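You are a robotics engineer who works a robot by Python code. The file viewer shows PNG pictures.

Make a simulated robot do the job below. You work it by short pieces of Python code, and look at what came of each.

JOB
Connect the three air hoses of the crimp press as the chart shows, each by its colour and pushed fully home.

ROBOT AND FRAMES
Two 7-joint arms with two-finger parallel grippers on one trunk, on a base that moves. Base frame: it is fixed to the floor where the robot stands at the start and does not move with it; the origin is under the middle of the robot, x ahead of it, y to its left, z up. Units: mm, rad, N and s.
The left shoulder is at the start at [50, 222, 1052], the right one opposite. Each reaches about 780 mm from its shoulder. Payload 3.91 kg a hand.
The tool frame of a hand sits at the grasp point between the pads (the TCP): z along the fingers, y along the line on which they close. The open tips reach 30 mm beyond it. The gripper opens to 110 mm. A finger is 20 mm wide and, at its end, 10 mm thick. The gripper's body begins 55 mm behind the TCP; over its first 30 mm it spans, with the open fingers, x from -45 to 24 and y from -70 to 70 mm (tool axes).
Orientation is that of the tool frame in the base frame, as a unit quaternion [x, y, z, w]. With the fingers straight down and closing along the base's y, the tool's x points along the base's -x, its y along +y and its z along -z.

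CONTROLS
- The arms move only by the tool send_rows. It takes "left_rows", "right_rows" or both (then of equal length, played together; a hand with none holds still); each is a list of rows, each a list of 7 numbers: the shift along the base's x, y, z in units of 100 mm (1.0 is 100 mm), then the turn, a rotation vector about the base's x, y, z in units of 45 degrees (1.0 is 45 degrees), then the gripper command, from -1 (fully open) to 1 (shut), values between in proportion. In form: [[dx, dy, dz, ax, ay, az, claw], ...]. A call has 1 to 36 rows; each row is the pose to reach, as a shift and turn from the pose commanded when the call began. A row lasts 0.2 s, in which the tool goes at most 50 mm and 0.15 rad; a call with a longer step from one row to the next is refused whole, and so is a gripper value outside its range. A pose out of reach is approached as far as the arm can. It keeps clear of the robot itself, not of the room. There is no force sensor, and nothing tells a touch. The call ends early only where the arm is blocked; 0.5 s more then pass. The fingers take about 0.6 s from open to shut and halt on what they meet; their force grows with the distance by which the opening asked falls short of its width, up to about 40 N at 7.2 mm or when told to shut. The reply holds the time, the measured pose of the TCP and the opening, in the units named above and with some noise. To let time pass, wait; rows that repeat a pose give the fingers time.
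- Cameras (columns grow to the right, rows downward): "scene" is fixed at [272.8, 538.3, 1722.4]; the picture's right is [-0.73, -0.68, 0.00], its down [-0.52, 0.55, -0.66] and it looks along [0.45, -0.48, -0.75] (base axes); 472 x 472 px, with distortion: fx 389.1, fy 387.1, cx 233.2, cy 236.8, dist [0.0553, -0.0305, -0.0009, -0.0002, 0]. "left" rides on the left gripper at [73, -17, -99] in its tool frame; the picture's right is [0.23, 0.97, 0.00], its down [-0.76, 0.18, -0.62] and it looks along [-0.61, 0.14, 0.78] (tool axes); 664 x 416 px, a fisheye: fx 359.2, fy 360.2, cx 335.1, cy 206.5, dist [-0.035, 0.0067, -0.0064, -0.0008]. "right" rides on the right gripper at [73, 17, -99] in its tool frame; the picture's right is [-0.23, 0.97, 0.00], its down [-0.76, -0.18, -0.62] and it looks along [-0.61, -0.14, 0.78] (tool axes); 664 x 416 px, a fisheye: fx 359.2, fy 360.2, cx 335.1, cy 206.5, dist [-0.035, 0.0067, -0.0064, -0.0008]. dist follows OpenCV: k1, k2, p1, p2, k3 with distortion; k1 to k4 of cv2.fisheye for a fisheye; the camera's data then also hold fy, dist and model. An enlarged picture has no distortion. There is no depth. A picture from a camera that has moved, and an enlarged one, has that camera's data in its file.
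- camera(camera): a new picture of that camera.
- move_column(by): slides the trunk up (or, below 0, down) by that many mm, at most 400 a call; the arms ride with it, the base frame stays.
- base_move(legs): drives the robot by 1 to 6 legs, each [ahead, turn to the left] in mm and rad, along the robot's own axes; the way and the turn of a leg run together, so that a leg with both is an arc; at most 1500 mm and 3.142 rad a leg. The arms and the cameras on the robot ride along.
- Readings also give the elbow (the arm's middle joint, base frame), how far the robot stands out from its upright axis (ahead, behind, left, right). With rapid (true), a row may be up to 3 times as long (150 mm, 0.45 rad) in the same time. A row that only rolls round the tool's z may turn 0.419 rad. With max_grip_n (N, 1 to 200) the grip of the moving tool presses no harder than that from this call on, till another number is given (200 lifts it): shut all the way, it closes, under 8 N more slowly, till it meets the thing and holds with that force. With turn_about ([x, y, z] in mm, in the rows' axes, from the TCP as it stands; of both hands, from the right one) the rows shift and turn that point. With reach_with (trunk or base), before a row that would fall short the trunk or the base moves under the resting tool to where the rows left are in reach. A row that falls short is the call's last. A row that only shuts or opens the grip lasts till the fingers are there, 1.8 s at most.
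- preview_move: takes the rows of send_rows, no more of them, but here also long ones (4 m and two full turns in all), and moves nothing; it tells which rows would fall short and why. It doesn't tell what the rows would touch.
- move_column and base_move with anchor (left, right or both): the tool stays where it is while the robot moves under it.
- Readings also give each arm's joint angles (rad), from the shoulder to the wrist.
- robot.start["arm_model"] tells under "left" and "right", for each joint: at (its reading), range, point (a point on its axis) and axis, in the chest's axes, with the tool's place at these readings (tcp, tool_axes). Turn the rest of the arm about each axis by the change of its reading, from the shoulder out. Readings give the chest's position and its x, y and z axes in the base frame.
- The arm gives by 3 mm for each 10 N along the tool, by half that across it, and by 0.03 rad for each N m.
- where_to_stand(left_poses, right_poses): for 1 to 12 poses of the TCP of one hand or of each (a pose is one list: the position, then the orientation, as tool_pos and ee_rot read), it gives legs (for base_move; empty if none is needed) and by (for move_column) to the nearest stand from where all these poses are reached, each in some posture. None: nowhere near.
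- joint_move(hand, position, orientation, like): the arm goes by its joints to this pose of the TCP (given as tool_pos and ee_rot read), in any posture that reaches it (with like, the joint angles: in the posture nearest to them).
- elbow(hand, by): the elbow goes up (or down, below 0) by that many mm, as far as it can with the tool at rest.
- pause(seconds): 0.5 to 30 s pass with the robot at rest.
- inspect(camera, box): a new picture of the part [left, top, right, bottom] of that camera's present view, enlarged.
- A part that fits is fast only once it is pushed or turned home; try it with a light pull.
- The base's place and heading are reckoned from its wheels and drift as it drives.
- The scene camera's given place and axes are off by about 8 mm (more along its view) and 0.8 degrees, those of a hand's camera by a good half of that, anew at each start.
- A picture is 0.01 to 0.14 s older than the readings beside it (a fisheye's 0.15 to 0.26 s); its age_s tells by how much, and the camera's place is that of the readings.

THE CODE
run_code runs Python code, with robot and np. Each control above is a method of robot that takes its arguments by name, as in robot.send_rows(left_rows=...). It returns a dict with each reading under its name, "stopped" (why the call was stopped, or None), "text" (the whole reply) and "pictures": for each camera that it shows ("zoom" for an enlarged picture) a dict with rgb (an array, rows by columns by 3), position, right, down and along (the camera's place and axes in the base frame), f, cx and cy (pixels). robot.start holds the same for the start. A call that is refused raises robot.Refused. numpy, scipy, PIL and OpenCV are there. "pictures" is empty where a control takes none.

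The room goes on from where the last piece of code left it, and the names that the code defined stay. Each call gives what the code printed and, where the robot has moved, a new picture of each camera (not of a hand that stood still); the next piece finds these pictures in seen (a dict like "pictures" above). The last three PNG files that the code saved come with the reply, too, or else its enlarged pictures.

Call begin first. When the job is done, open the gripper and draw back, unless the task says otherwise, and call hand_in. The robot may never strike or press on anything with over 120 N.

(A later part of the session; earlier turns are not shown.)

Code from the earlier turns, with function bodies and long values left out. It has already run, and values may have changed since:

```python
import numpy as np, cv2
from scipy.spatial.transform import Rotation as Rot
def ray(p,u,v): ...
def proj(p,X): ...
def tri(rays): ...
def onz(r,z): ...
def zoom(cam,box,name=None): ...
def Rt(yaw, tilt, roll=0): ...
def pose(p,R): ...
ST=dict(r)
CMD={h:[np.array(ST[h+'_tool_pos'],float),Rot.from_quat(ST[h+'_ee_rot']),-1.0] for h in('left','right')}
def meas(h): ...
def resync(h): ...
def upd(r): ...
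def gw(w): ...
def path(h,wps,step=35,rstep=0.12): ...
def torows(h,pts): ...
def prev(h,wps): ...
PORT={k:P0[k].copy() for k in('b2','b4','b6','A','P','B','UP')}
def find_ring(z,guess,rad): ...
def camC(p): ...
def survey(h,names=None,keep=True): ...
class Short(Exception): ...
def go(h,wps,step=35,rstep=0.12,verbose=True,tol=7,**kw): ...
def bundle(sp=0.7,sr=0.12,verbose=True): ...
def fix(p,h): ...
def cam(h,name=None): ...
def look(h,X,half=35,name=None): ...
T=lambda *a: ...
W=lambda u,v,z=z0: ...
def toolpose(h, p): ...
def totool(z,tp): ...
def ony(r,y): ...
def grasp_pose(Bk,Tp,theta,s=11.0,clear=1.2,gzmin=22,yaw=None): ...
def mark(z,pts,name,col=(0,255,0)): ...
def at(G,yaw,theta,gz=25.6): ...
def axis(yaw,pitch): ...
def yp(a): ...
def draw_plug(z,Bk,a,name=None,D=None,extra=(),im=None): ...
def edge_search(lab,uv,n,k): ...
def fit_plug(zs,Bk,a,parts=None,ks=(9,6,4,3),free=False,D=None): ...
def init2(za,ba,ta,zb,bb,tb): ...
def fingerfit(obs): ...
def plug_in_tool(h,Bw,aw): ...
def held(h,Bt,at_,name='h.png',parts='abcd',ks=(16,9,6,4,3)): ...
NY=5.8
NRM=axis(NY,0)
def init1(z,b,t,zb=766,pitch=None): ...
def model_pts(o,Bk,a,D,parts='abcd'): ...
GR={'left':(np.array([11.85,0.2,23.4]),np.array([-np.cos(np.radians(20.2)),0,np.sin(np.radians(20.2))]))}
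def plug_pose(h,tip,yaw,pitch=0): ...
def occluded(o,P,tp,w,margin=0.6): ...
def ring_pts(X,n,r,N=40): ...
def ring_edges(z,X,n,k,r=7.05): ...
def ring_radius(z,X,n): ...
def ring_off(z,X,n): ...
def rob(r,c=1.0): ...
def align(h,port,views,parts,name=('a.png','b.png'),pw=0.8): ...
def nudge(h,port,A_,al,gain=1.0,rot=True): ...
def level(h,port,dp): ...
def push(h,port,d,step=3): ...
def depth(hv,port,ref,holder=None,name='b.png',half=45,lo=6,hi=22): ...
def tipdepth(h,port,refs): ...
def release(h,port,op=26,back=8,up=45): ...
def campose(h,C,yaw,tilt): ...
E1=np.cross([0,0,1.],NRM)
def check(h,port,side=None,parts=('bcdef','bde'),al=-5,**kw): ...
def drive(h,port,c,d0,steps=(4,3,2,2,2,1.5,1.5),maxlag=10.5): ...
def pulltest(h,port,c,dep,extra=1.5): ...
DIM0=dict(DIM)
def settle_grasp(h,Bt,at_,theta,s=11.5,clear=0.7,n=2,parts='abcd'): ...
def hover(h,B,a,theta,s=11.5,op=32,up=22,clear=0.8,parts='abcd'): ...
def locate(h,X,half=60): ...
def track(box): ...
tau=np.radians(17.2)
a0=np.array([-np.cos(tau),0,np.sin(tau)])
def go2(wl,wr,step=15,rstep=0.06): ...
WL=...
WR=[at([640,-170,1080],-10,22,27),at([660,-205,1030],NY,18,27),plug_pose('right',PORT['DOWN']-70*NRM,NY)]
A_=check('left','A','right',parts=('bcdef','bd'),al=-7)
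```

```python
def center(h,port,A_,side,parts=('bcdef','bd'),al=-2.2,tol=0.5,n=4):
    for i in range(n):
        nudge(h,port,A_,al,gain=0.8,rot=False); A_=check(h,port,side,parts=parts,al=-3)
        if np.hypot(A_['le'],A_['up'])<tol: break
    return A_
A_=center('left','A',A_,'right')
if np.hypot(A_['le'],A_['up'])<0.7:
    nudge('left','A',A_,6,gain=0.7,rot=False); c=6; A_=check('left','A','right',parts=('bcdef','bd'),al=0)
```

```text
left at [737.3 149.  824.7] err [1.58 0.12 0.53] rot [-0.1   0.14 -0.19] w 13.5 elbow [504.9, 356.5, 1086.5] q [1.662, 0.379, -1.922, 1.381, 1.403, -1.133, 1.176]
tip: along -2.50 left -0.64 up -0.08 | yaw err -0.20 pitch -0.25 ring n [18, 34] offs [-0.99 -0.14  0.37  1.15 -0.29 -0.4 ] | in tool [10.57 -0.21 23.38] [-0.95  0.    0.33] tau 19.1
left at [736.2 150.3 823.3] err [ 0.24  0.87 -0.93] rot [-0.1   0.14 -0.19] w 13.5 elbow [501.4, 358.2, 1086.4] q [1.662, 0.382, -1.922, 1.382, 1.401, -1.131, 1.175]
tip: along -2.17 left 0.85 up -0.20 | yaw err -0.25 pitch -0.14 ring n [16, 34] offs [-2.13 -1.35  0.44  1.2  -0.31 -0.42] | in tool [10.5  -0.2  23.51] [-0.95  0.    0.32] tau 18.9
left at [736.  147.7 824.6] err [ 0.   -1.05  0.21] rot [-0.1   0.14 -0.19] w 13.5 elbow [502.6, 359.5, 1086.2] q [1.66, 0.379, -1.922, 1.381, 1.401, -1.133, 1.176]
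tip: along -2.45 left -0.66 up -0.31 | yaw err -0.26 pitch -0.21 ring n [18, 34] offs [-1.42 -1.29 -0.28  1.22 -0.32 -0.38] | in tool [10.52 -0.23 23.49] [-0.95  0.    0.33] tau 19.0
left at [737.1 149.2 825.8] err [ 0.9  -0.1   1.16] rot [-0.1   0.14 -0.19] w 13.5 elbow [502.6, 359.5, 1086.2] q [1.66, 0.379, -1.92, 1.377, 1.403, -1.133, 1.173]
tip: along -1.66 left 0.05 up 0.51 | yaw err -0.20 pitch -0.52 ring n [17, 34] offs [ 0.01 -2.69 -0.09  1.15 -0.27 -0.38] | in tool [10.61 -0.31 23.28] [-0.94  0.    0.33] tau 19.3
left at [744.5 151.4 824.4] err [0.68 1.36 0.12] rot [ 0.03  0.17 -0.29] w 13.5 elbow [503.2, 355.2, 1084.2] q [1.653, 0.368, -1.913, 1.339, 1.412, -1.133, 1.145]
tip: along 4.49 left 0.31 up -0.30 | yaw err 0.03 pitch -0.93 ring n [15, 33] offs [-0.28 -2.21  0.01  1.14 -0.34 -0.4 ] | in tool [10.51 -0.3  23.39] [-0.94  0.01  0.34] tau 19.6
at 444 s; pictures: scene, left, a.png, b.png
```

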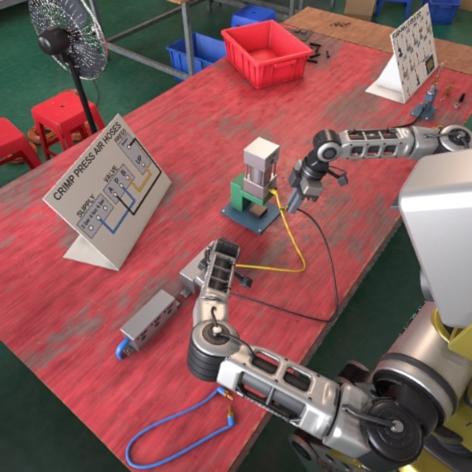

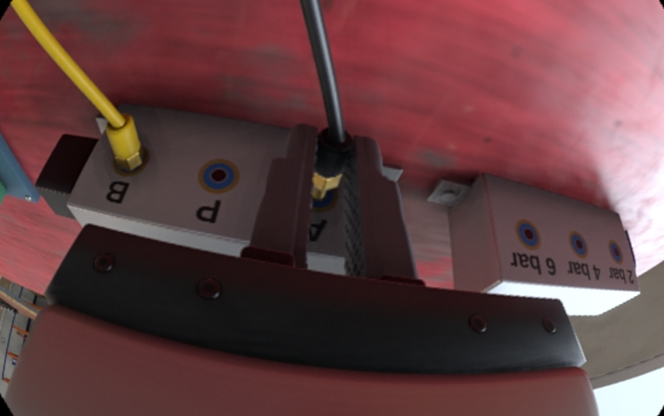

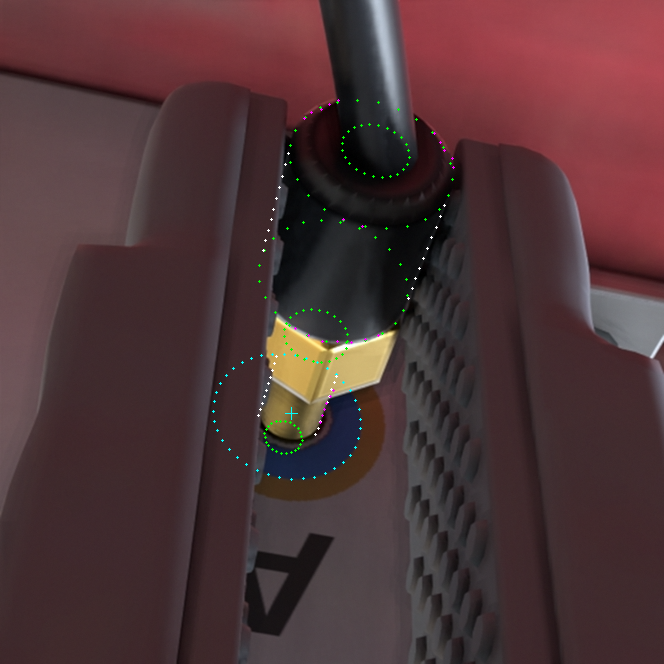

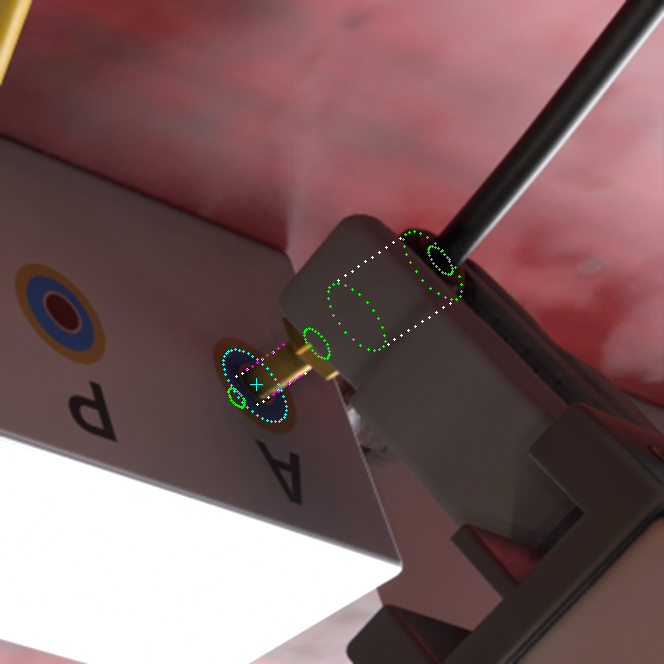

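```python
c,dep=drive('left','A',c,5.0,steps=(7,4,3,2,2,1.5,1.5,1.5))
look('right',PORT['A']-14*NRM,38,'b.png'); look('left',PORT['A']-14*NRM,30,'a.png'); tipdepth('left','A',['P'])
```

```text
cmd 13.0 depth~9.7 err [-1.48 -0.55  0.42] rot [ 0.12  0.28 -0.16] w 13.5
cmd 17.0 depth~11.1 err [-3.66 -1.12  1.47] rot [ 0.04  0.74 -0.04] w 13.5
cmd 20.0 depth~12.4 err [-5.55 -0.02  0.97] rot [ 0.16  0.99 -0.14] w 13.5
cmd 22.0 depth~15.4 err [-4.34 -1.93  0.47] rot [ 0.04  0.74 -0.04] w 13.5
cmd 24.0 depth~17.6 err [-4.33  0.17  1.27] rot [ 0.03  0.85 -0.04] w 13.5
cmd 25.5 depth~17.7 err [-5.72  0.02  1.47] rot [0.12 1.1  0.09] w 13.5
P 40 [15.95 -0.2   1.21]
at 451 s; pictures: scene, left, b.png, a.png
```

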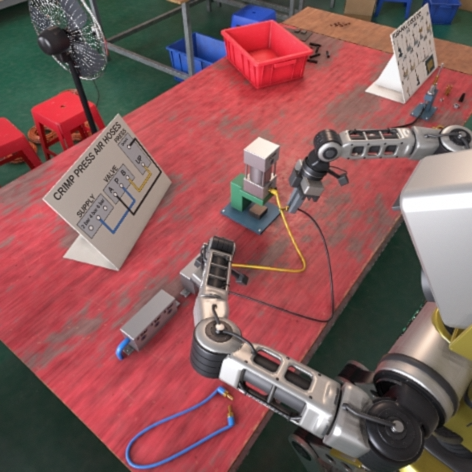

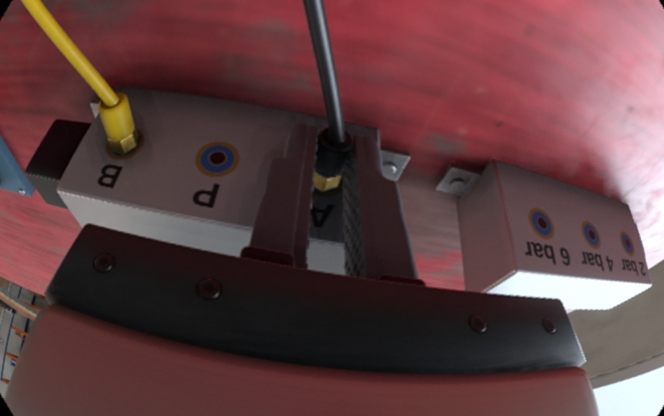

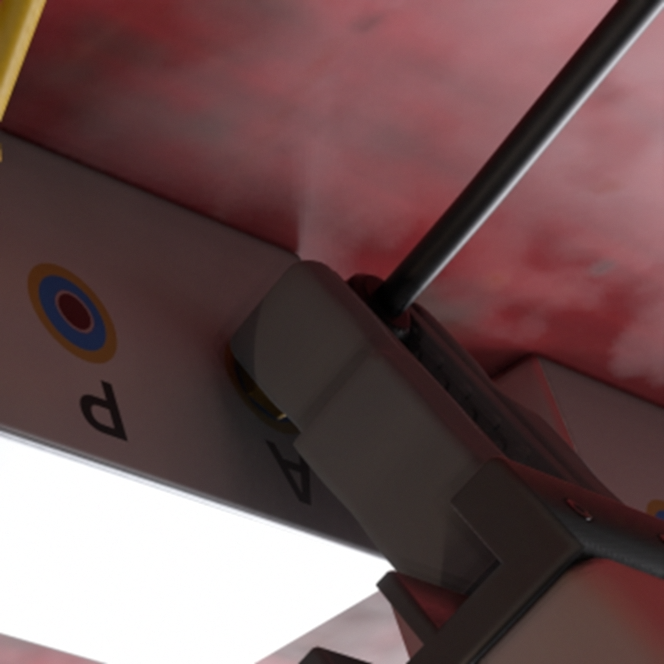

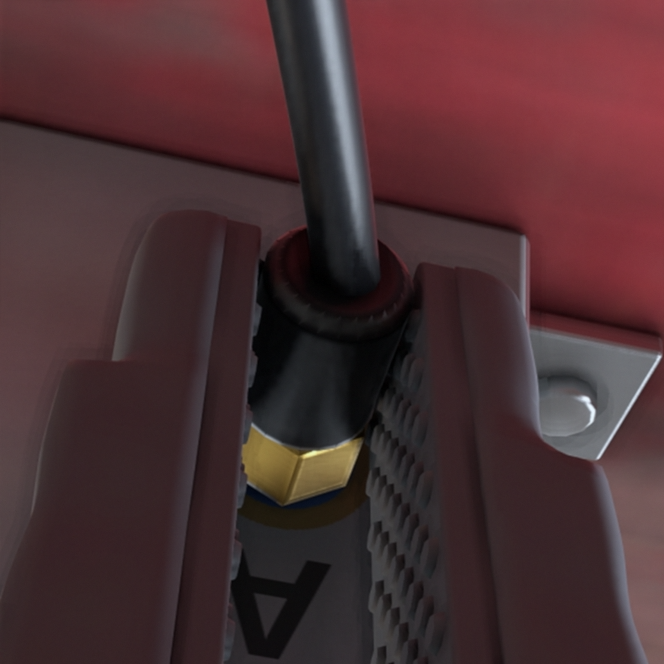

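```python
pulltest('left','A',c,dep,extra=2.0)
release('left','A')
go('left',[(CMD['left'][0]+[-10,40,50],None,gw(110))],step=20)
W1=[campose('left',PORT['A']+200*E1-6*NRM+[0,0,140],-84,25)]; print(W1[0][0]); prev('left',W1)
go('left',[(np.array([740,230,920.]),Rt(-45,22))]+W1,step=20); robot.pause(seconds=0.7)
z=look('left',PORT['A']-10*NRM,25,'a.png'); print((z['position']-PORT['A'])@NRM, z['f']/((PORT['A']-z['position'])@z['along']))
```

```text
more hand moved 0.20 lag 7.5
neutral hand moved -0.49 lag -1.6
pull hand moved -0.67 lag -4.9
neutral hand moved -0.48 lag -1.6
left at [735.5 149.9 870. ] err [0.24 0.73 1.07] rot [-0.05 -0.08  0.05] w 26.2 elbow [497.2, 366.9, 1101.2] q [1.717, 0.408, -1.855, 1.421, 1.422, -1.218, 1.164]
left at [725.  188.9 917.5] err [-0.26 -0.27 -1.43] rot [-0.05 -0.08  0.05] w 109.6 elbow [477.6, 404.5, 1127.0] q [1.819, 0.543, -1.831, 1.522, 1.484, -1.286, 1.101]
[782.48 245.8  882.2 ]
every row is in reach
left at [783.8 246.5 883. ] err [1.32 0.7  0.8 ] rot [-0.03  0.14 -0.14] w 109.6 elbow [492.9, 384.0, 1061.9] q [1.536, 0.471, -1.546, 0.74, 1.957, -1.403, -1.239]
-5.181375928451619 10.338722319264631
at 464 s; pictures: scene, left, a.png
```

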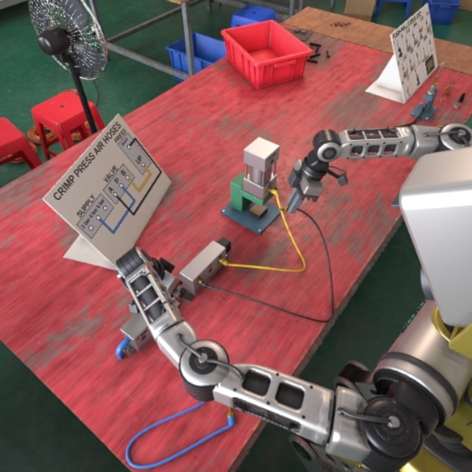

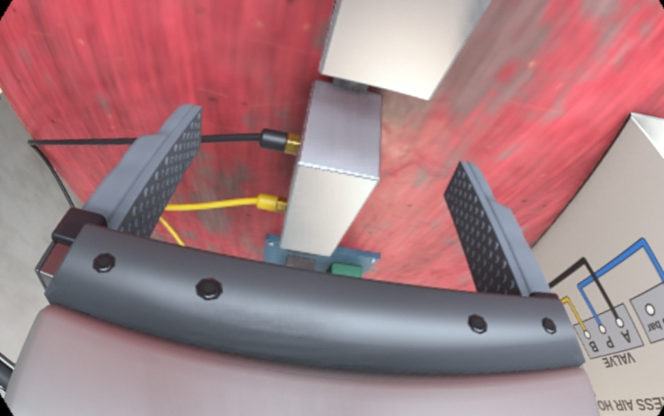

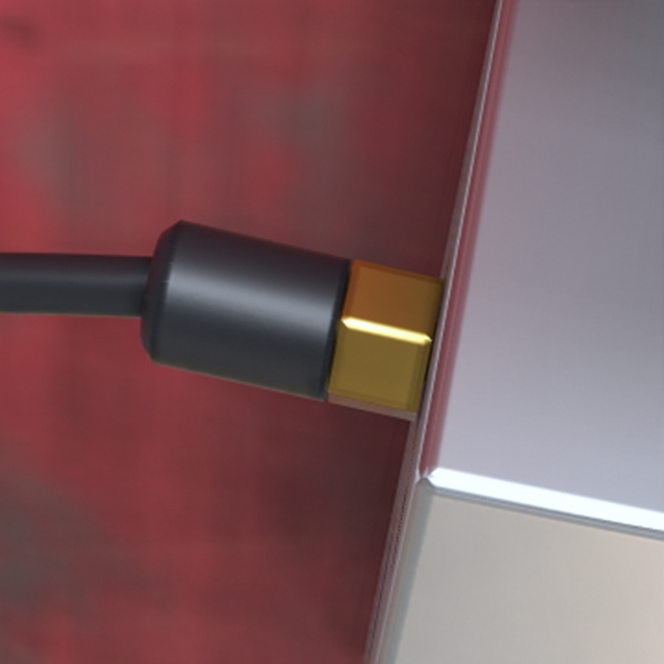

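```python
WR=[at([680,-190,1020],15,18,27),plug_pose('right',PORT['DOWN']-60*NRM,NY),plug_pose('right',PORT['DOWN']-20*NRM,NY)]; prev('right',WR)
go('right',WR,step=12,rstep=0.07)
WL=[(np.array([720,200,1000.]),Rt(-70,30)),(np.array([715,10,1065.]),Rt(-62,35))]; prev('left',WL)
go('left',WL,step=25); robot.pause(seconds=0.8)
A_=check('right','DOWN','left',parts=('bcdef','bd'),al=-20)
```

```text
every row is in reach
right at [ 756.2 -197.1 1036.9] err [-0.58  1.78 -0.09] rot [ 0.06  0.05 -0.11] w 13.1 elbow [444.9, -333.8, 1184.7] q [2.072, 0.607, -1.932, 1.194, 1.843, -1.393, 0.435]
every row is in reach
left at [ 716.4    9.3 1064.5] err [ 1.4 -0.7 -0.5] rot [ 0.31  0.06 -0.02] w 109.6 elbow [495.4, 332.4, 1162.2] q [1.892, 0.284, -1.552, 1.25, 1.887, -1.166, -0.098]
tip: along -18.17 left 0.08 up -0.15 | yaw err -0.75 pitch -0.56 ring n [18, 39] offs [-1.09 -0.02  0.53 -1.6  -0.7  -0.92] | in tool [10.76  0.33 22.75] [-0.95 -0.01  0.3 ] tau 17.8
at 472 s; pictures: scene, right, left, a.png, b.png
```

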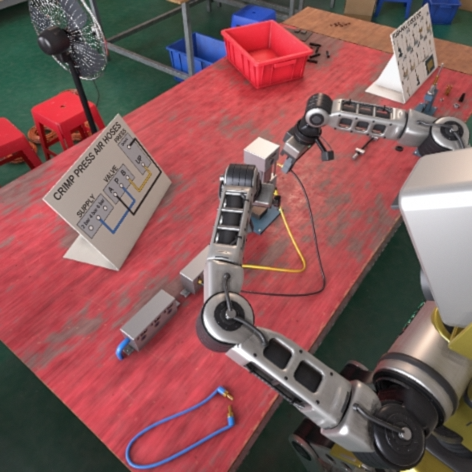

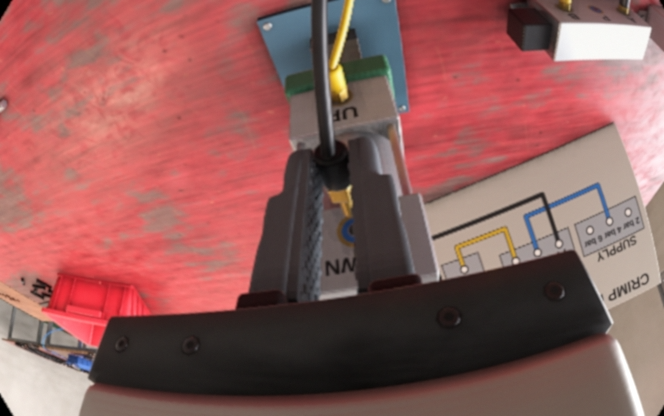

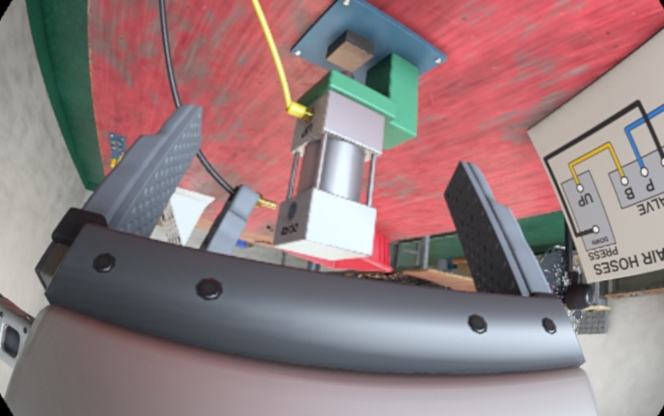

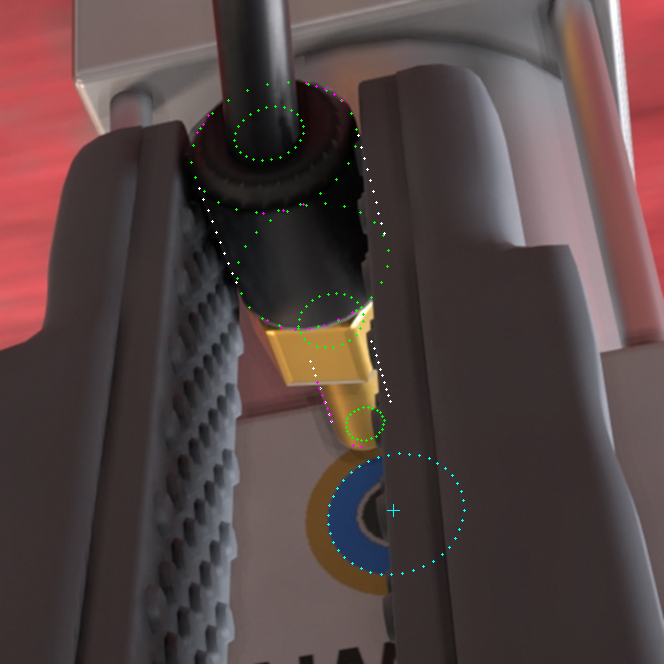

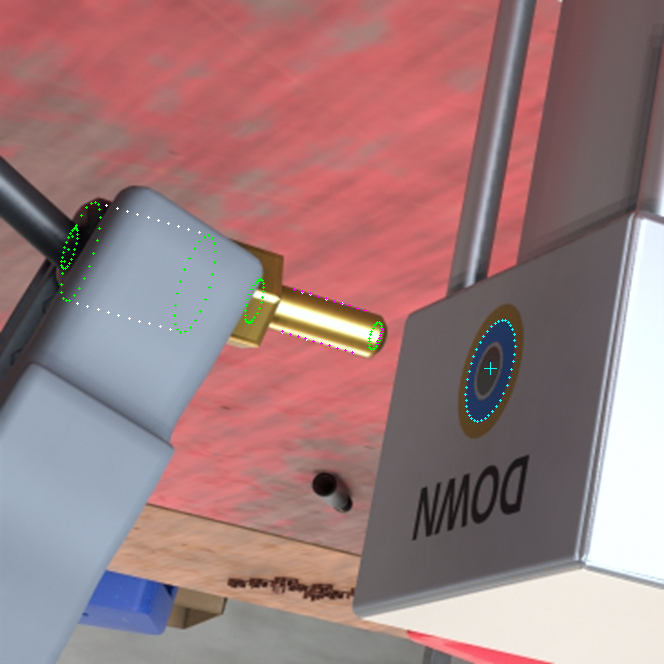

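```python
GR['right']=(A_['Bt'],A_['at'])
nudge('right','DOWN',A_,-6); A_=check('right','DOWN','left',parts=('bcdef','bd'),al=-6)
A_=center('right','DOWN',A_,'left',tol=0.6)
if np.hypot(A_['le'],A_['up'])<0.8:
    nudge('right','DOWN',A_,6,gain=0.7,rot=False); c=6; A_=check('right','DOWN','left',parts=('bcdef','bd'),al=0)
```

```text
right at [ 769.4 -198.5 1036.5] err [ 0.7  -0.21 -0.24] rot [-0.36  0.23  0.12] w 13.1 elbow [454.0, -324.0, 1183.9] q [2.061, 0.569, -1.951, 1.124, 1.864, -1.375, 0.384]
tip: along -6.05 left 0.10 up -0.32 | yaw err 0.08 pitch -0.40 ring n [15, 40] offs [-0.7  -0.72  0.95 -1.57 -1.03 -0.99] | in tool [10.74  0.26 22.67] [-0.95 -0.01  0.31] tau 18.0
right at [ 773.7 -198.3 1036.8] err [ 1.16 -0.32 -0.2 ] rot [-0.24  0.1   0.14] w 13.1 elbow [456.5, -320.6, 1186.0] q [2.054, 0.559, -1.95, 1.098, 1.864, -1.379, 0.37]
tip: along -2.27 left -0.68 up -0.17 | yaw err 0.15 pitch -0.54 ring n [15, 35] offs [-0.47  0.09  0.12 -1.44 -1.05 -0.96] | in tool [10.95  0.28 22.25] [-0.95 -0.01  0.31] tau 18.1
right at [ 773.8 -197.  1037.8] err [1.25 0.42 0.67] rot [-0.22  0.11  0.03] w 13.1 elbow [454.7, -318.5, 1184.1] q [2.054, 0.555, -1.948, 1.1, 1.864, -1.377, 0.374]
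tip: along -2.05 left 0.66 up -0.33 | yaw err 0.13 pitch -0.44 ring n [17, 34] offs [-1.08 -0.71  0.68 -1.47 -1.14 -0.98] | in tool [10.8   0.27 22.61] [-0.95 -0.01  0.31] tau 18.0
right at [ 773.2 -197.3 1036.7] err [ 0.75  0.67 -0.7 ] rot [-0.22  0.11  0.03] w 13.1 elbow [455.4, -321.2, 1184.2] q [2.056, 0.559, -1.948, 1.103, 1.864, -1.379, 0.374]
tip: along -2.82 left 0.01 up 0.56 | yaw err 0.05 pitch -0.55 ring n [16, 35] offs [-1.13 -0.5  -0.06 -1.46 -1.16 -0.99] | in tool [10.81  0.25 22.55] [-0.95 -0.01  0.31] tau 18.1
right at [ 780.3 -197.  1036.4] err [-0.93  0.08 -0.61] rot [-0.11  0.13  0.04] w 13.1 elbow [459.7, -312.9, 1182.3] q [2.037, 0.534, -1.937, 1.047, 1.869, -1.382, 0.347]
tip: along 2.07 left -0.11 up 2.11 | yaw err -0.65 pitch 0.13 ring n [15, 34] offs [-0.15  0.    0.44 -1.5  -0.98 -0.97] | in tool [11.37  0.5  21.62] [-0.95 -0.03  0.3 ] tau 17.4
at 478 s; pictures: scene, right, a.png, b.png
```

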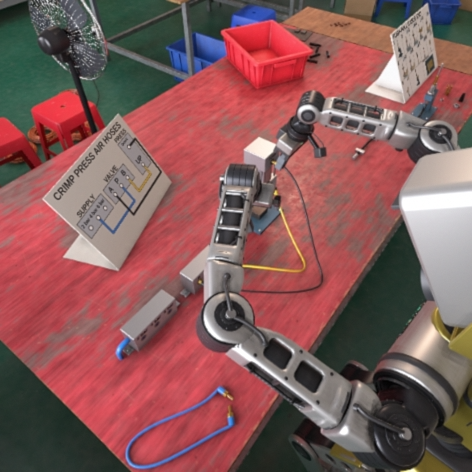

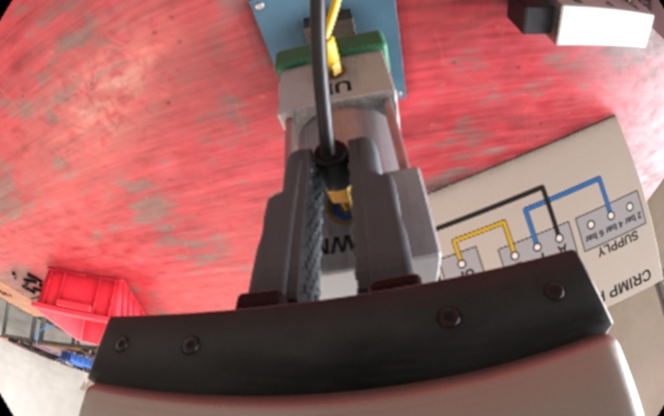

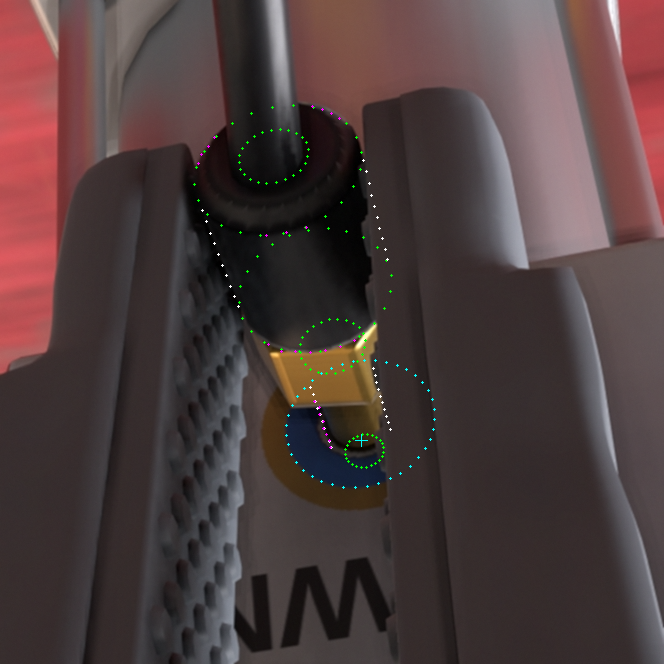

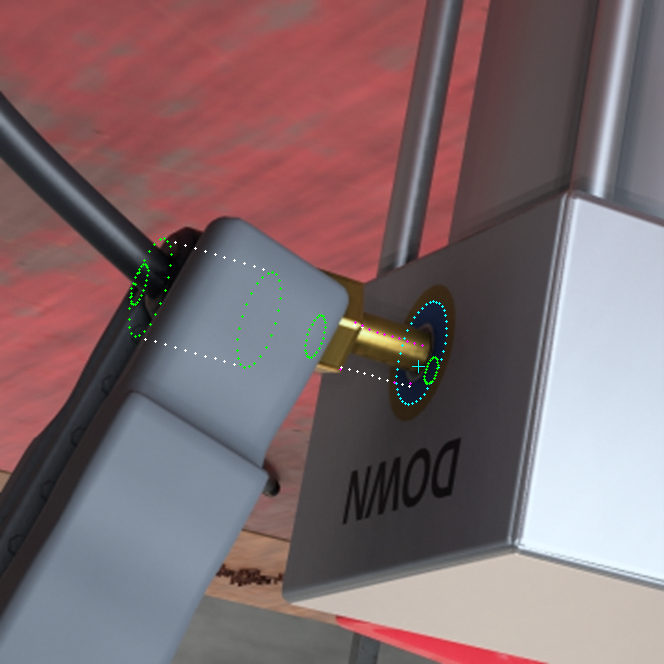

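```python
c,dep=drive('right','DOWN',c,4.6,steps=(7,4,3,2,2,1.5,1.5,1.5))
look('left',PORT['DOWN']-14*NRM,38,'b.png'); look('right',PORT['DOWN']-14*NRM,30,'a.png');
```

```text
cmd 13.0 depth~10.4 err [-2.2   0.37 -0.41] rot [-0.    0.25  0.06] w 13.1
cmd 17.0 depth~13.4 err [-2.87  0.1  -0.26] rot [-0.18  1.17 -0.07] w 13.1
cmd 20.0 depth~16.0 err [-3.36  0.9   0.74] rot [-0.29  1.05 -0.09] w 13.1
cmd 22.0 depth~17.1 err [-4.15 -0.11  0.14] rot [-0.23  1.28  0.16] w 13.1
cmd 24.0 depth~17.3 err [-5.94 -0.21  0.34] rot [-0.2   1.52 -0.07] w 13.1
cmd 25.5 depth~17.4 err [-7.33 -0.36  0.44] rot [-0.32  1.63 -0.09] w 13.1
at 485 s; pictures: scene, right, b.png, a.png
```

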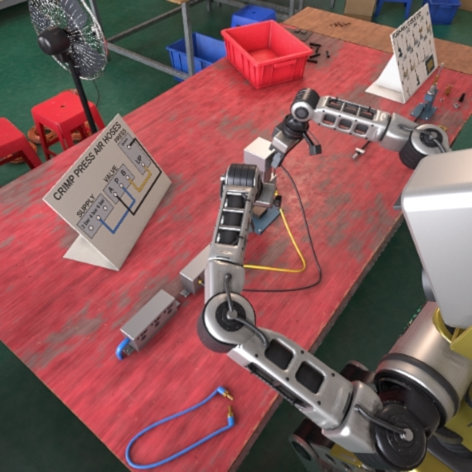

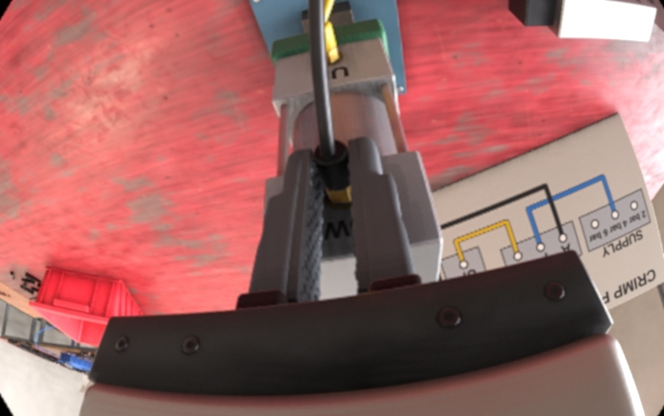

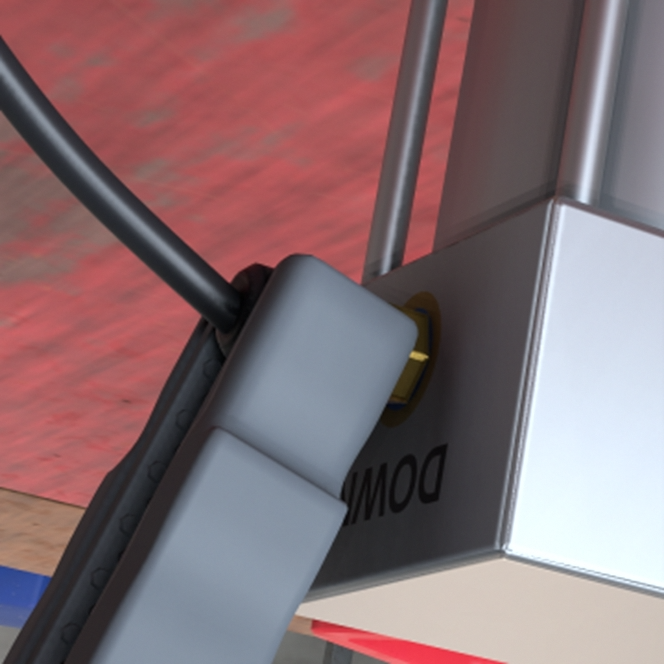

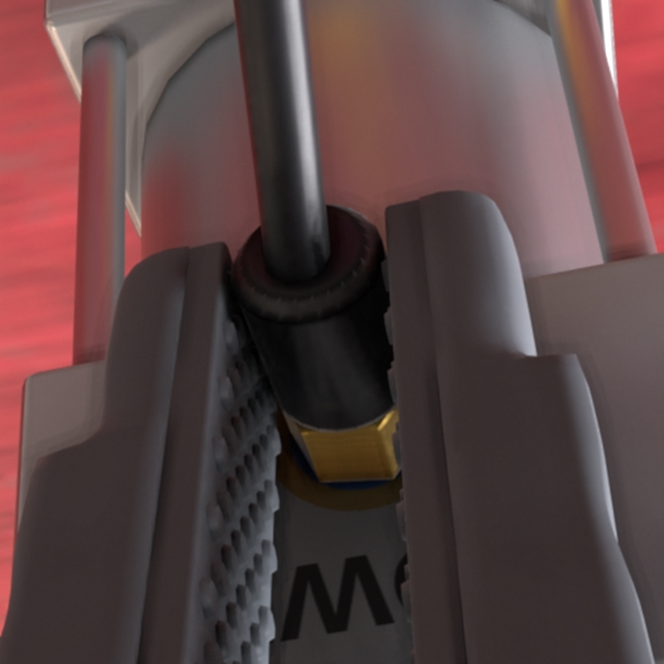

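```python
pulltest('right','DOWN',c,dep,extra=1.0)
release('right','DOWN',op=28,back=12,up=50)
go('right',[(CMD['right'][0]+[-80,-90,20],None,gw(110))],step=20)
W1=[campose('left',PORT['DOWN']+400*E1-26*NRM+[0,0,80],-84,40)]; print(W1[0][0]); prev('left',W1)
go('left',[(np.array([740,60,1060.]),Rt(-70,38))]+W1,step=20); robot.pause(seconds=0.7)
z=look('left',PORT['DOWN']-10*NRM,25,'a.png'); print((z['position']-PORT['DOWN'])@NRM, z['f']/((PORT['DOWN']-z['position'])@z['along']))
```

```text
more hand moved 0.10 lag 8.2
neutral hand moved -0.60 lag -0.2
pull hand moved -0.99 lag -3.3
neutral hand moved -0.89 lag 0.1
right at [ 768.8 -197.4 1087.2] err [0.42 0.99 0.54] rot [-0.12  0.   -0.07] w 28.8 elbow [447.4, -311.4, 1200.0] q [2.124, 0.525, -1.918, 1.018, 1.894, -1.47, 0.333]
right at [ 688.9 -286.9 1105.7] err [ 0.52  1.49 -0.96] rot [-0.11 -0.34  0.04] w 109.7 elbow [372.0, -396.8, 1194.2] q [2.293, 0.892, -1.932, 1.374, 1.852, -1.559, 0.328]
[ 779.74   85.68 1063.86]
every row is in reach
left at [ 778.7   86.3 1064.6] err [-1.04  0.62  0.74] rot [ 0.01 -0.2  -0.15] w 109.6 elbow [512.4, 306.4, 1129.6] q [1.761, 0.195, -1.358, 0.621, 2.065, -1.482, -0.974]
-25.690983541539772 6.1073145362784915
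at 498 s; pictures: scene, right, left, a.png
```

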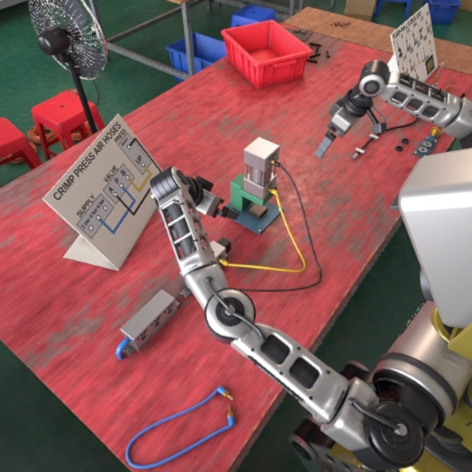

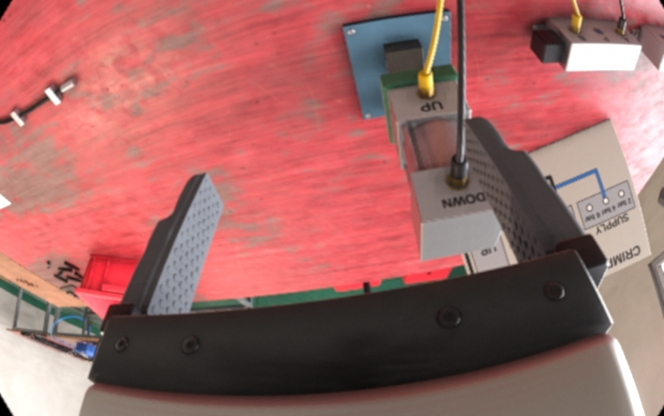

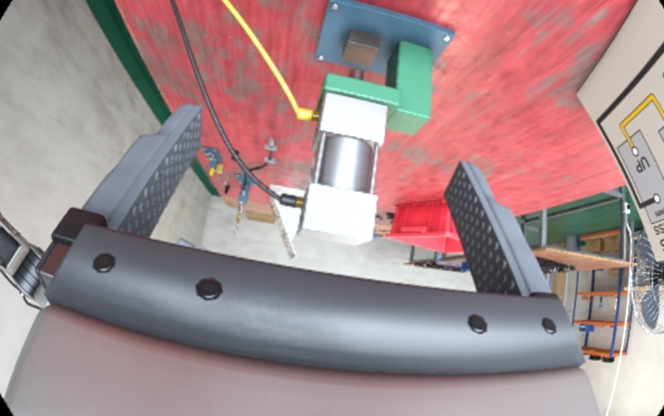

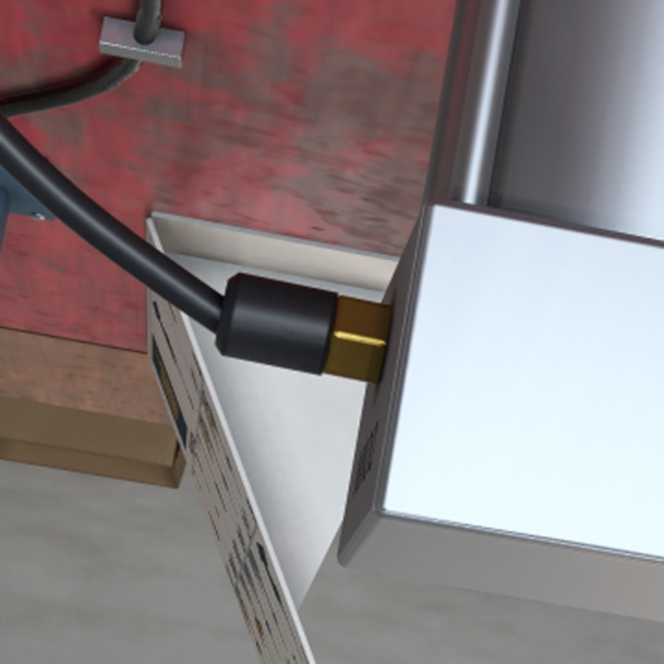

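```python
DIM=dict(DIM0)
go('left',[(np.array([680,250,1000.]),Rt(-80,20)),at([500,360,860],-80,-10)],step=25); robot.pause(seconds=0.7)
zb=look('left',[485,350,767],70,'a.png')
```

```text
left at [501.2 356.7 886.3] err [0.43 1.08 1.09] rot [-0.04 -0.23  0.  ] w 109.6 elbow [320.1, 546.4, 1081.6] q [1.709, 1.283, -1.71, 2.232, 1.522, -1.696, -0.45]
at 503 s; pictures: scene, left, a.png
```

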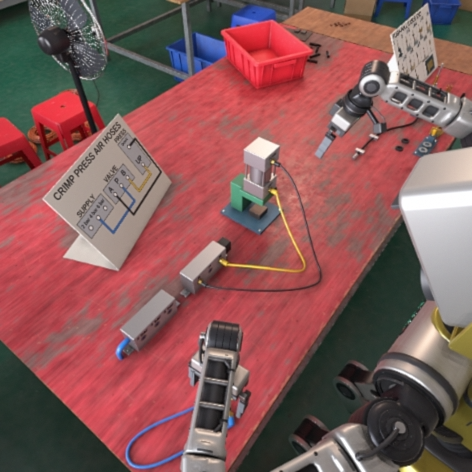

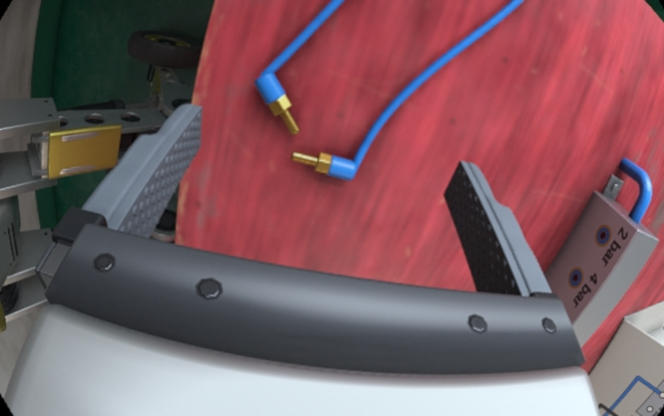

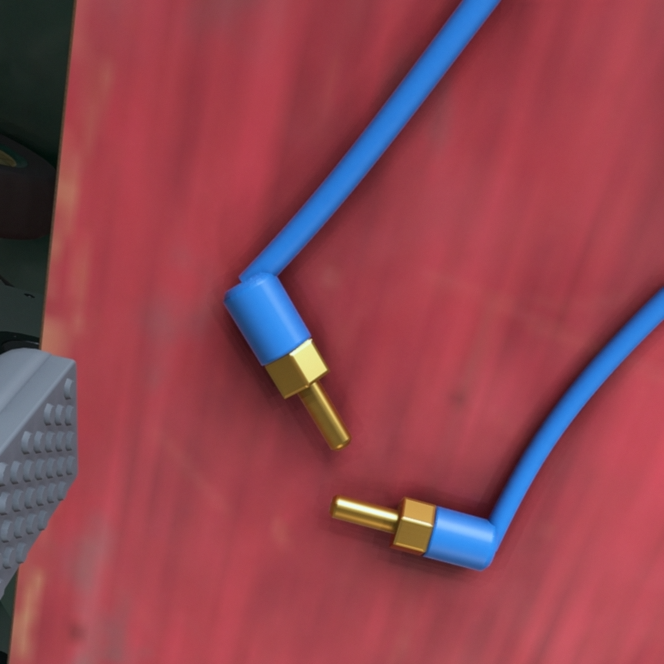

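```python
B,a=init1(zb,(494,546),(332,507),pitch=6); print(B,yp(a))
z=look('left',B+20*a,35); U2=fit_plug([z],B,a,parts=['abcd'],ks=(26,18,12,9,6,4,3))[:2]; draw_plug(z,*U2,'a.png')
B,a=init1(zb,(246,284),(342,446),pitch=3); print(B,yp(a))
z=look('left',B+20*a,35); U1=fit_plug([z],B,a,parts=['abcd'],ks=(26,18,12,9,6,4,3))[:2]; draw_plug(z,*U1,'c.png')
th=yp(U2[1])[1]+19; Bz=U2[0]*[1,1,0]+[0,0,765.8]; pg,Rg=grasp_pose(Bz,Bz+U2[1],th,s=10.5)
if yp(U2[1])[0]>0: print('yaw wraps')
prev('left',[at([510,330,860],-130,10),(pg+[0,0,65],Rg),(pg,Rg)])
```

```text
[535.03 323.32 766.  ] [-174.48    5.87]
fit back [534.09 322.49 765.88] tip [490.14 317.87 766.63] yaw,pitch [-173.99    0.98] med res 0.05 off [] {}
[453.3  361.68 766.  ] [-38.71   3.04]
fit back [453.18 361.78 765.6 ] tip [487.68 334.19 767.12] yaw,pitch [-38.64   1.97] med res 0.03 off [] {}
yaw -174.0 pitch 1.0 G [523.65 321.39 765.98] gz 27.5
every row is in reach
at 503 s; pictures: scene, a.png, c.png
```

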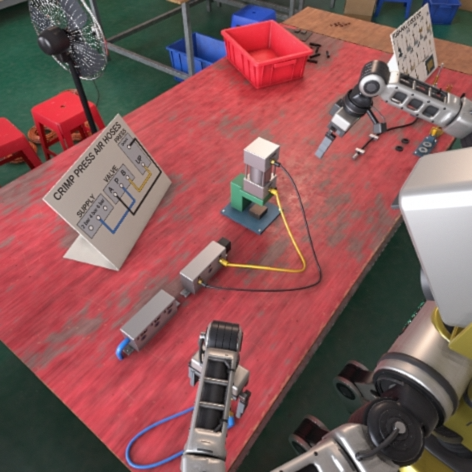

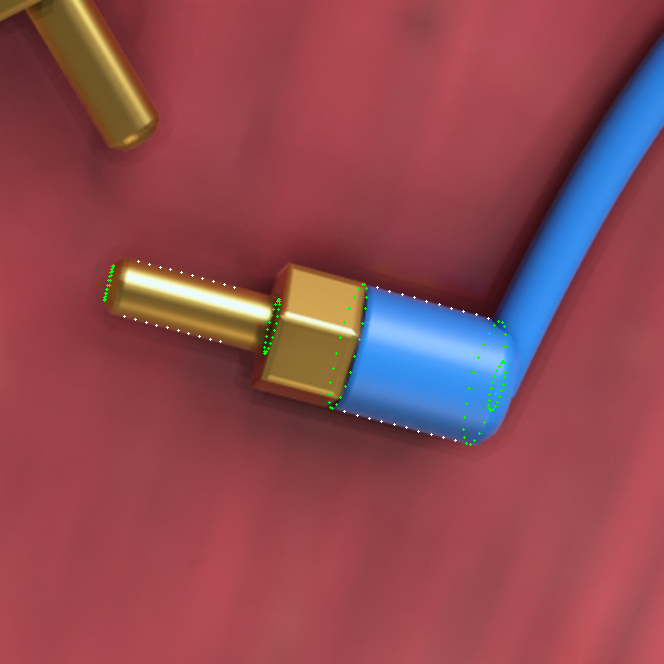

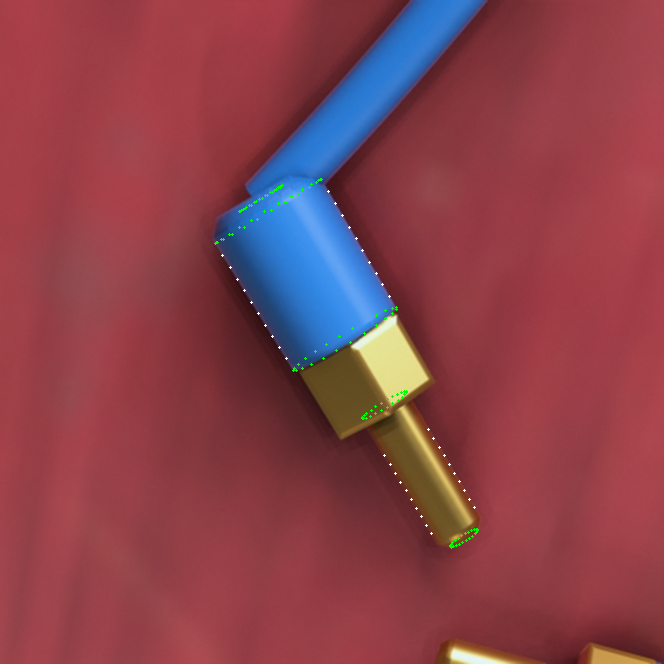

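```python
go('left',[at([510,330,860],-130,10)+(gw(30),)],step=25)
B2,a2,Bt,at_=hover('left',*U2,19,s=11.5,op=28,parts='abcd')
assert np.linalg.norm(B2-U2[0])<5
Bt,at_=settle_grasp('left',Bt,at_,19,s=11.2,clear=1.3,parts='abcd')
```

```text
left at [514.2 333.5 884.8] err [ 1.34  0.09 -0.41] rot [-0.09 -0.18 -0.25] w 29.6 elbow [317.5, 546.9, 1077.8] q [1.731, 1.302, -1.731, 2.089, 1.78, -1.529, -1.494]
yaw -174.0 pitch 1.0 G [522.66 321.29 766.  ] gz 26.9
left at [531.8 323.3 812.4] err [ 0.43  1.1  -1.02] rot [-0.19  0.01 -0.16] w 27.9 elbow [382.6, 515.5, 1060.6] q [1.534, 1.054, -1.778, 1.838, 1.747, -1.555, -2.274]
fit back [534.86 323.28 767.03] tip [490.91 318.88 768.46] yaw,pitch [-174.28    1.85] med res 0.04 off [] {}
in tool: back [18.49 -0.8  44.19] G [ 7.5  -0.84 47.6 ] axis [-0.96 -0.    0.3 ] tau 17.2
gz 27.230969556254095
left at [533.7 322.9 795. ] err [ 1.66 -0.22  0.29] rot [-0.05  0.02 -0.07] w 27.9 elbow [384.5, 514.0, 1051.7] q [1.496, 1.044, -1.789, 1.817, 1.721, -1.518, -2.286]
fit back [534.29 325.37 765.66] tip [490.34 320.91 766.91] yaw,pitch [-174.2     1.63] med res 0.01 off [] {}
in tool: back [11.84 -0.04 27.21] G [ 0.86 -0.07 30.63] axis [-0.95 -0.    0.3 ] tau 17.3
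left at [533.3 322.5 792.2] err [ 1.26 -0.69  1.  ] rot [-0.05  0.02 -0.07] w 27.9 elbow [384.8, 510.1, 1052.8] q [1.489, 1.042, -1.791, 1.813, 1.716, -1.511, -2.288]
fit back [533.86 324.07 765.19] tip [489.91 319.66 766.69] yaw,pitch [-174.28    1.95] med res 0.01 off [] {}
in tool: back [10.81  0.07 24.35] G [-0.18  0.03 27.72] axis [-0.96 -0.    0.29] tau 17.0
at 511 s; pictures: scene, left, b.png, a.png
```

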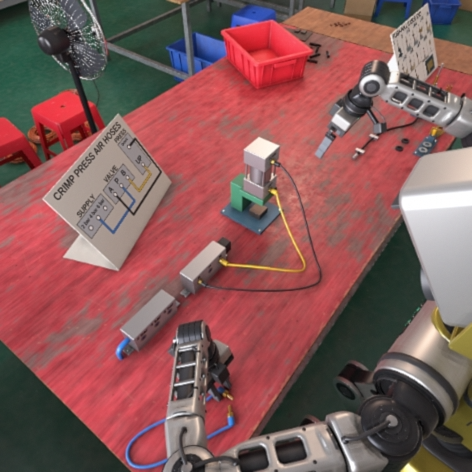

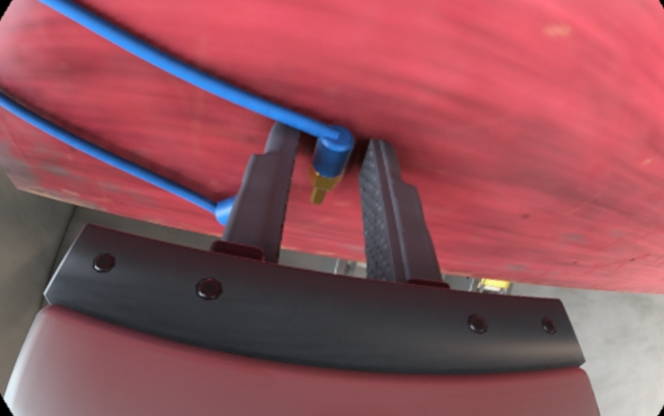

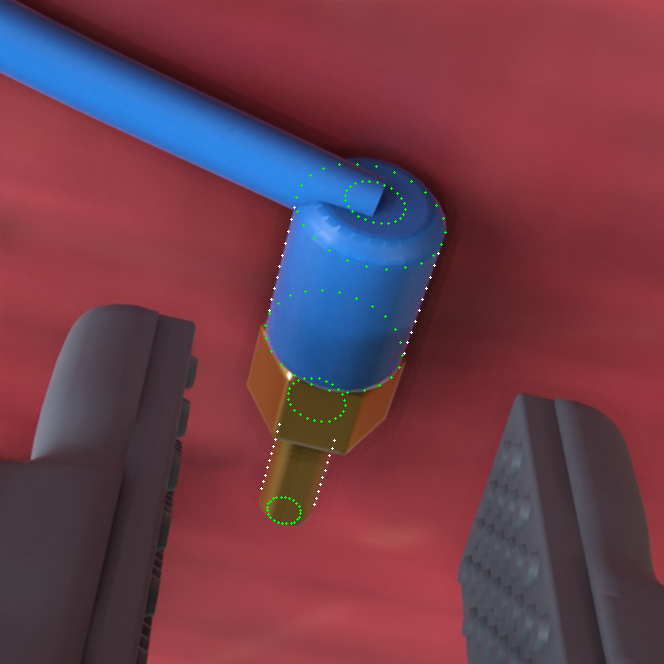

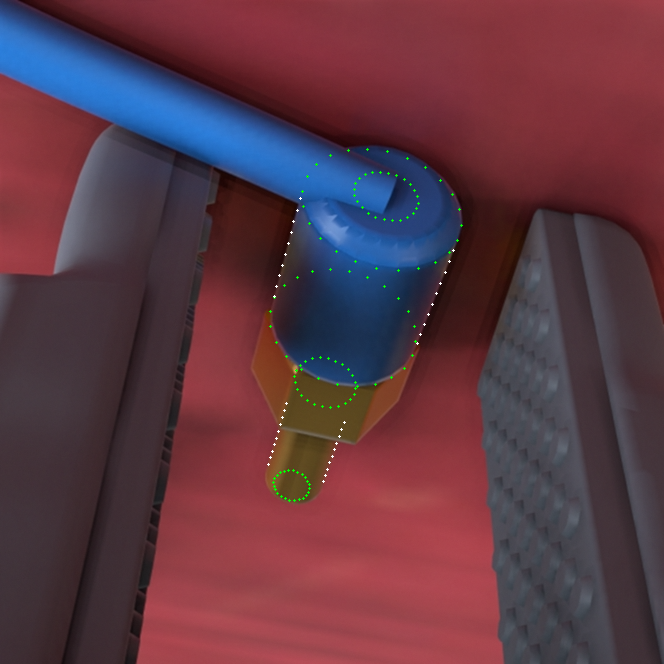

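```python
go('left',[(None,None,1.0)],max_grip_n=200); robot.pause(seconds=0.5)
GR['left']=(Bt*[1,0,1],at_*[1,0,1]/np.linalg.norm(at_*[1,0,1]))
WL=[(CMD['left'][0]+[5,-3,12],None),at([570,300,782],-135,19,27.5),at([630,295,788],-75,19,27.5),at([680,308,797],-20,18,27.5),plug_pose('left',PORT['b4']-30*NRM,NY),plug_pose('left',PORT['b4']-16*NRM,NY)]
go('left',WL,step=12,rstep=0.07)
WR=[at([640,-130,1130],30,25),(np.array([660,50,1020.]),Rt(60,25)),(np.array([690,130,900.]),Rt(65,25))]; prev('right',WR)
zoom('scene',[90,240,320,470],'c.png'); robot.pause(seconds=0.6)
A_=check('left','b4',al=-16)
```

```text
left at [533.2 322.5 792.2] err [ 1.16 -0.69  1.  ] rot [0.08 0.02 0.02] w 13.3 elbow [386.1, 514.1, 1051.1] q [1.489, 1.042, -1.791, 1.813, 1.716, -1.513, -2.288]
left at [707.  316.5 826.7] err [-0.36 -1.11  0.87] rot [ 0.05 -0.11  0.12] w 13.2 elbow [425.9, 480.6, 1068.3] q [1.578, 0.866, -1.791, 1.58, 1.339, -1.159, 0.89]
every row is in reach
tip: along -15.79 left -1.84 up 2.13 | yaw err -1.06 pitch 1.44 ring n [22] offs [ 0.45 -0.18 -0.69] | in tool [11.47  0.2  23.88] [-0.96 -0.02  0.27] tau 15.7
at 523 s; pictures: scene, left, c.png, a.png
```

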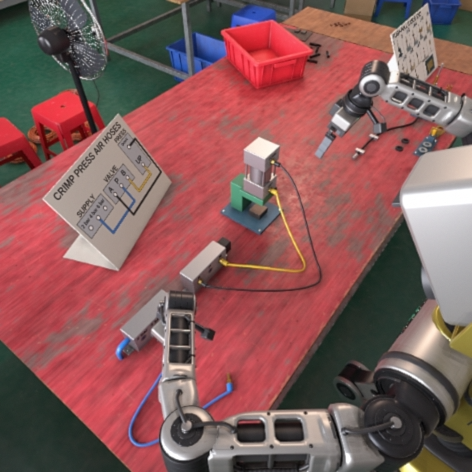

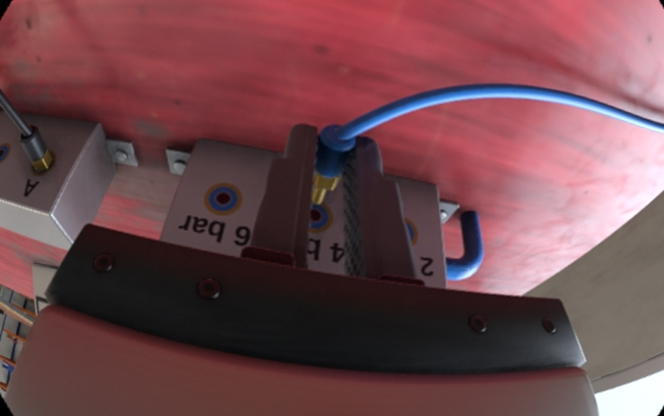

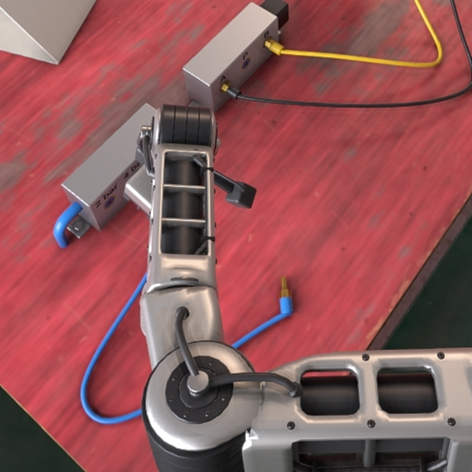

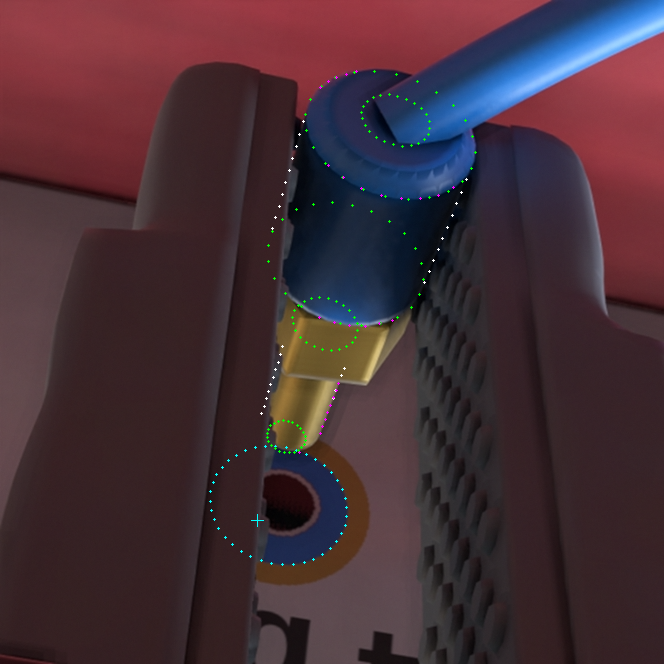

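```python
go('right',WR,step=25); robot.pause(seconds=0.7)
A_=check('left','b4','right',parts=('bcef','bde'),al=-16)
GR['left']=(A_['Bt'],A_['at'])
nudge('left','b4',A_,-6); A_=check('left','b4','right',parts=('bcdef','bde'),al=-6)
```

```text
right at [691.1 130.6 899.3] err [ 1.1  0.6 -0.7] rot [-0.17 -0.02 -0.01] w 109.7 elbow [513.4, -187.7, 1119.5] q [1.738, 0.098, -1.833, 1.253, 1.819, -0.958, -0.028]
tip: along -16.93 left -1.82 up 2.00 | yaw err -0.80 pitch 0.35 ring n [22, 40] offs [ 1.79  0.14 -1.48 -0.85  0.16 -0.11] | in tool [11.42  0.22 24.09] [-0.96 -0.01  0.29] tau 16.8
left at [718.6 320.  823.5] err [ 0.33  0.01 -0.57] rot [ 0.01 -0.35 -0.23] w 13.2 elbow [431.0, 476.0, 1066.6] q [1.564, 0.84, -1.784, 1.518, 1.349, -1.15, 0.862]
tip: along -4.68 left -0.31 up -0.71 | yaw err -0.35 pitch 0.96 ring n [17, 40] offs [ 0.55 -0.8   0.01 -0.8   0.63 -0.44] | in tool [11.29  0.2  24.17] [-0.96 -0.01  0.28] tau 16.1
at 530 s; pictures: scene, right, left, a.png, b.png
```

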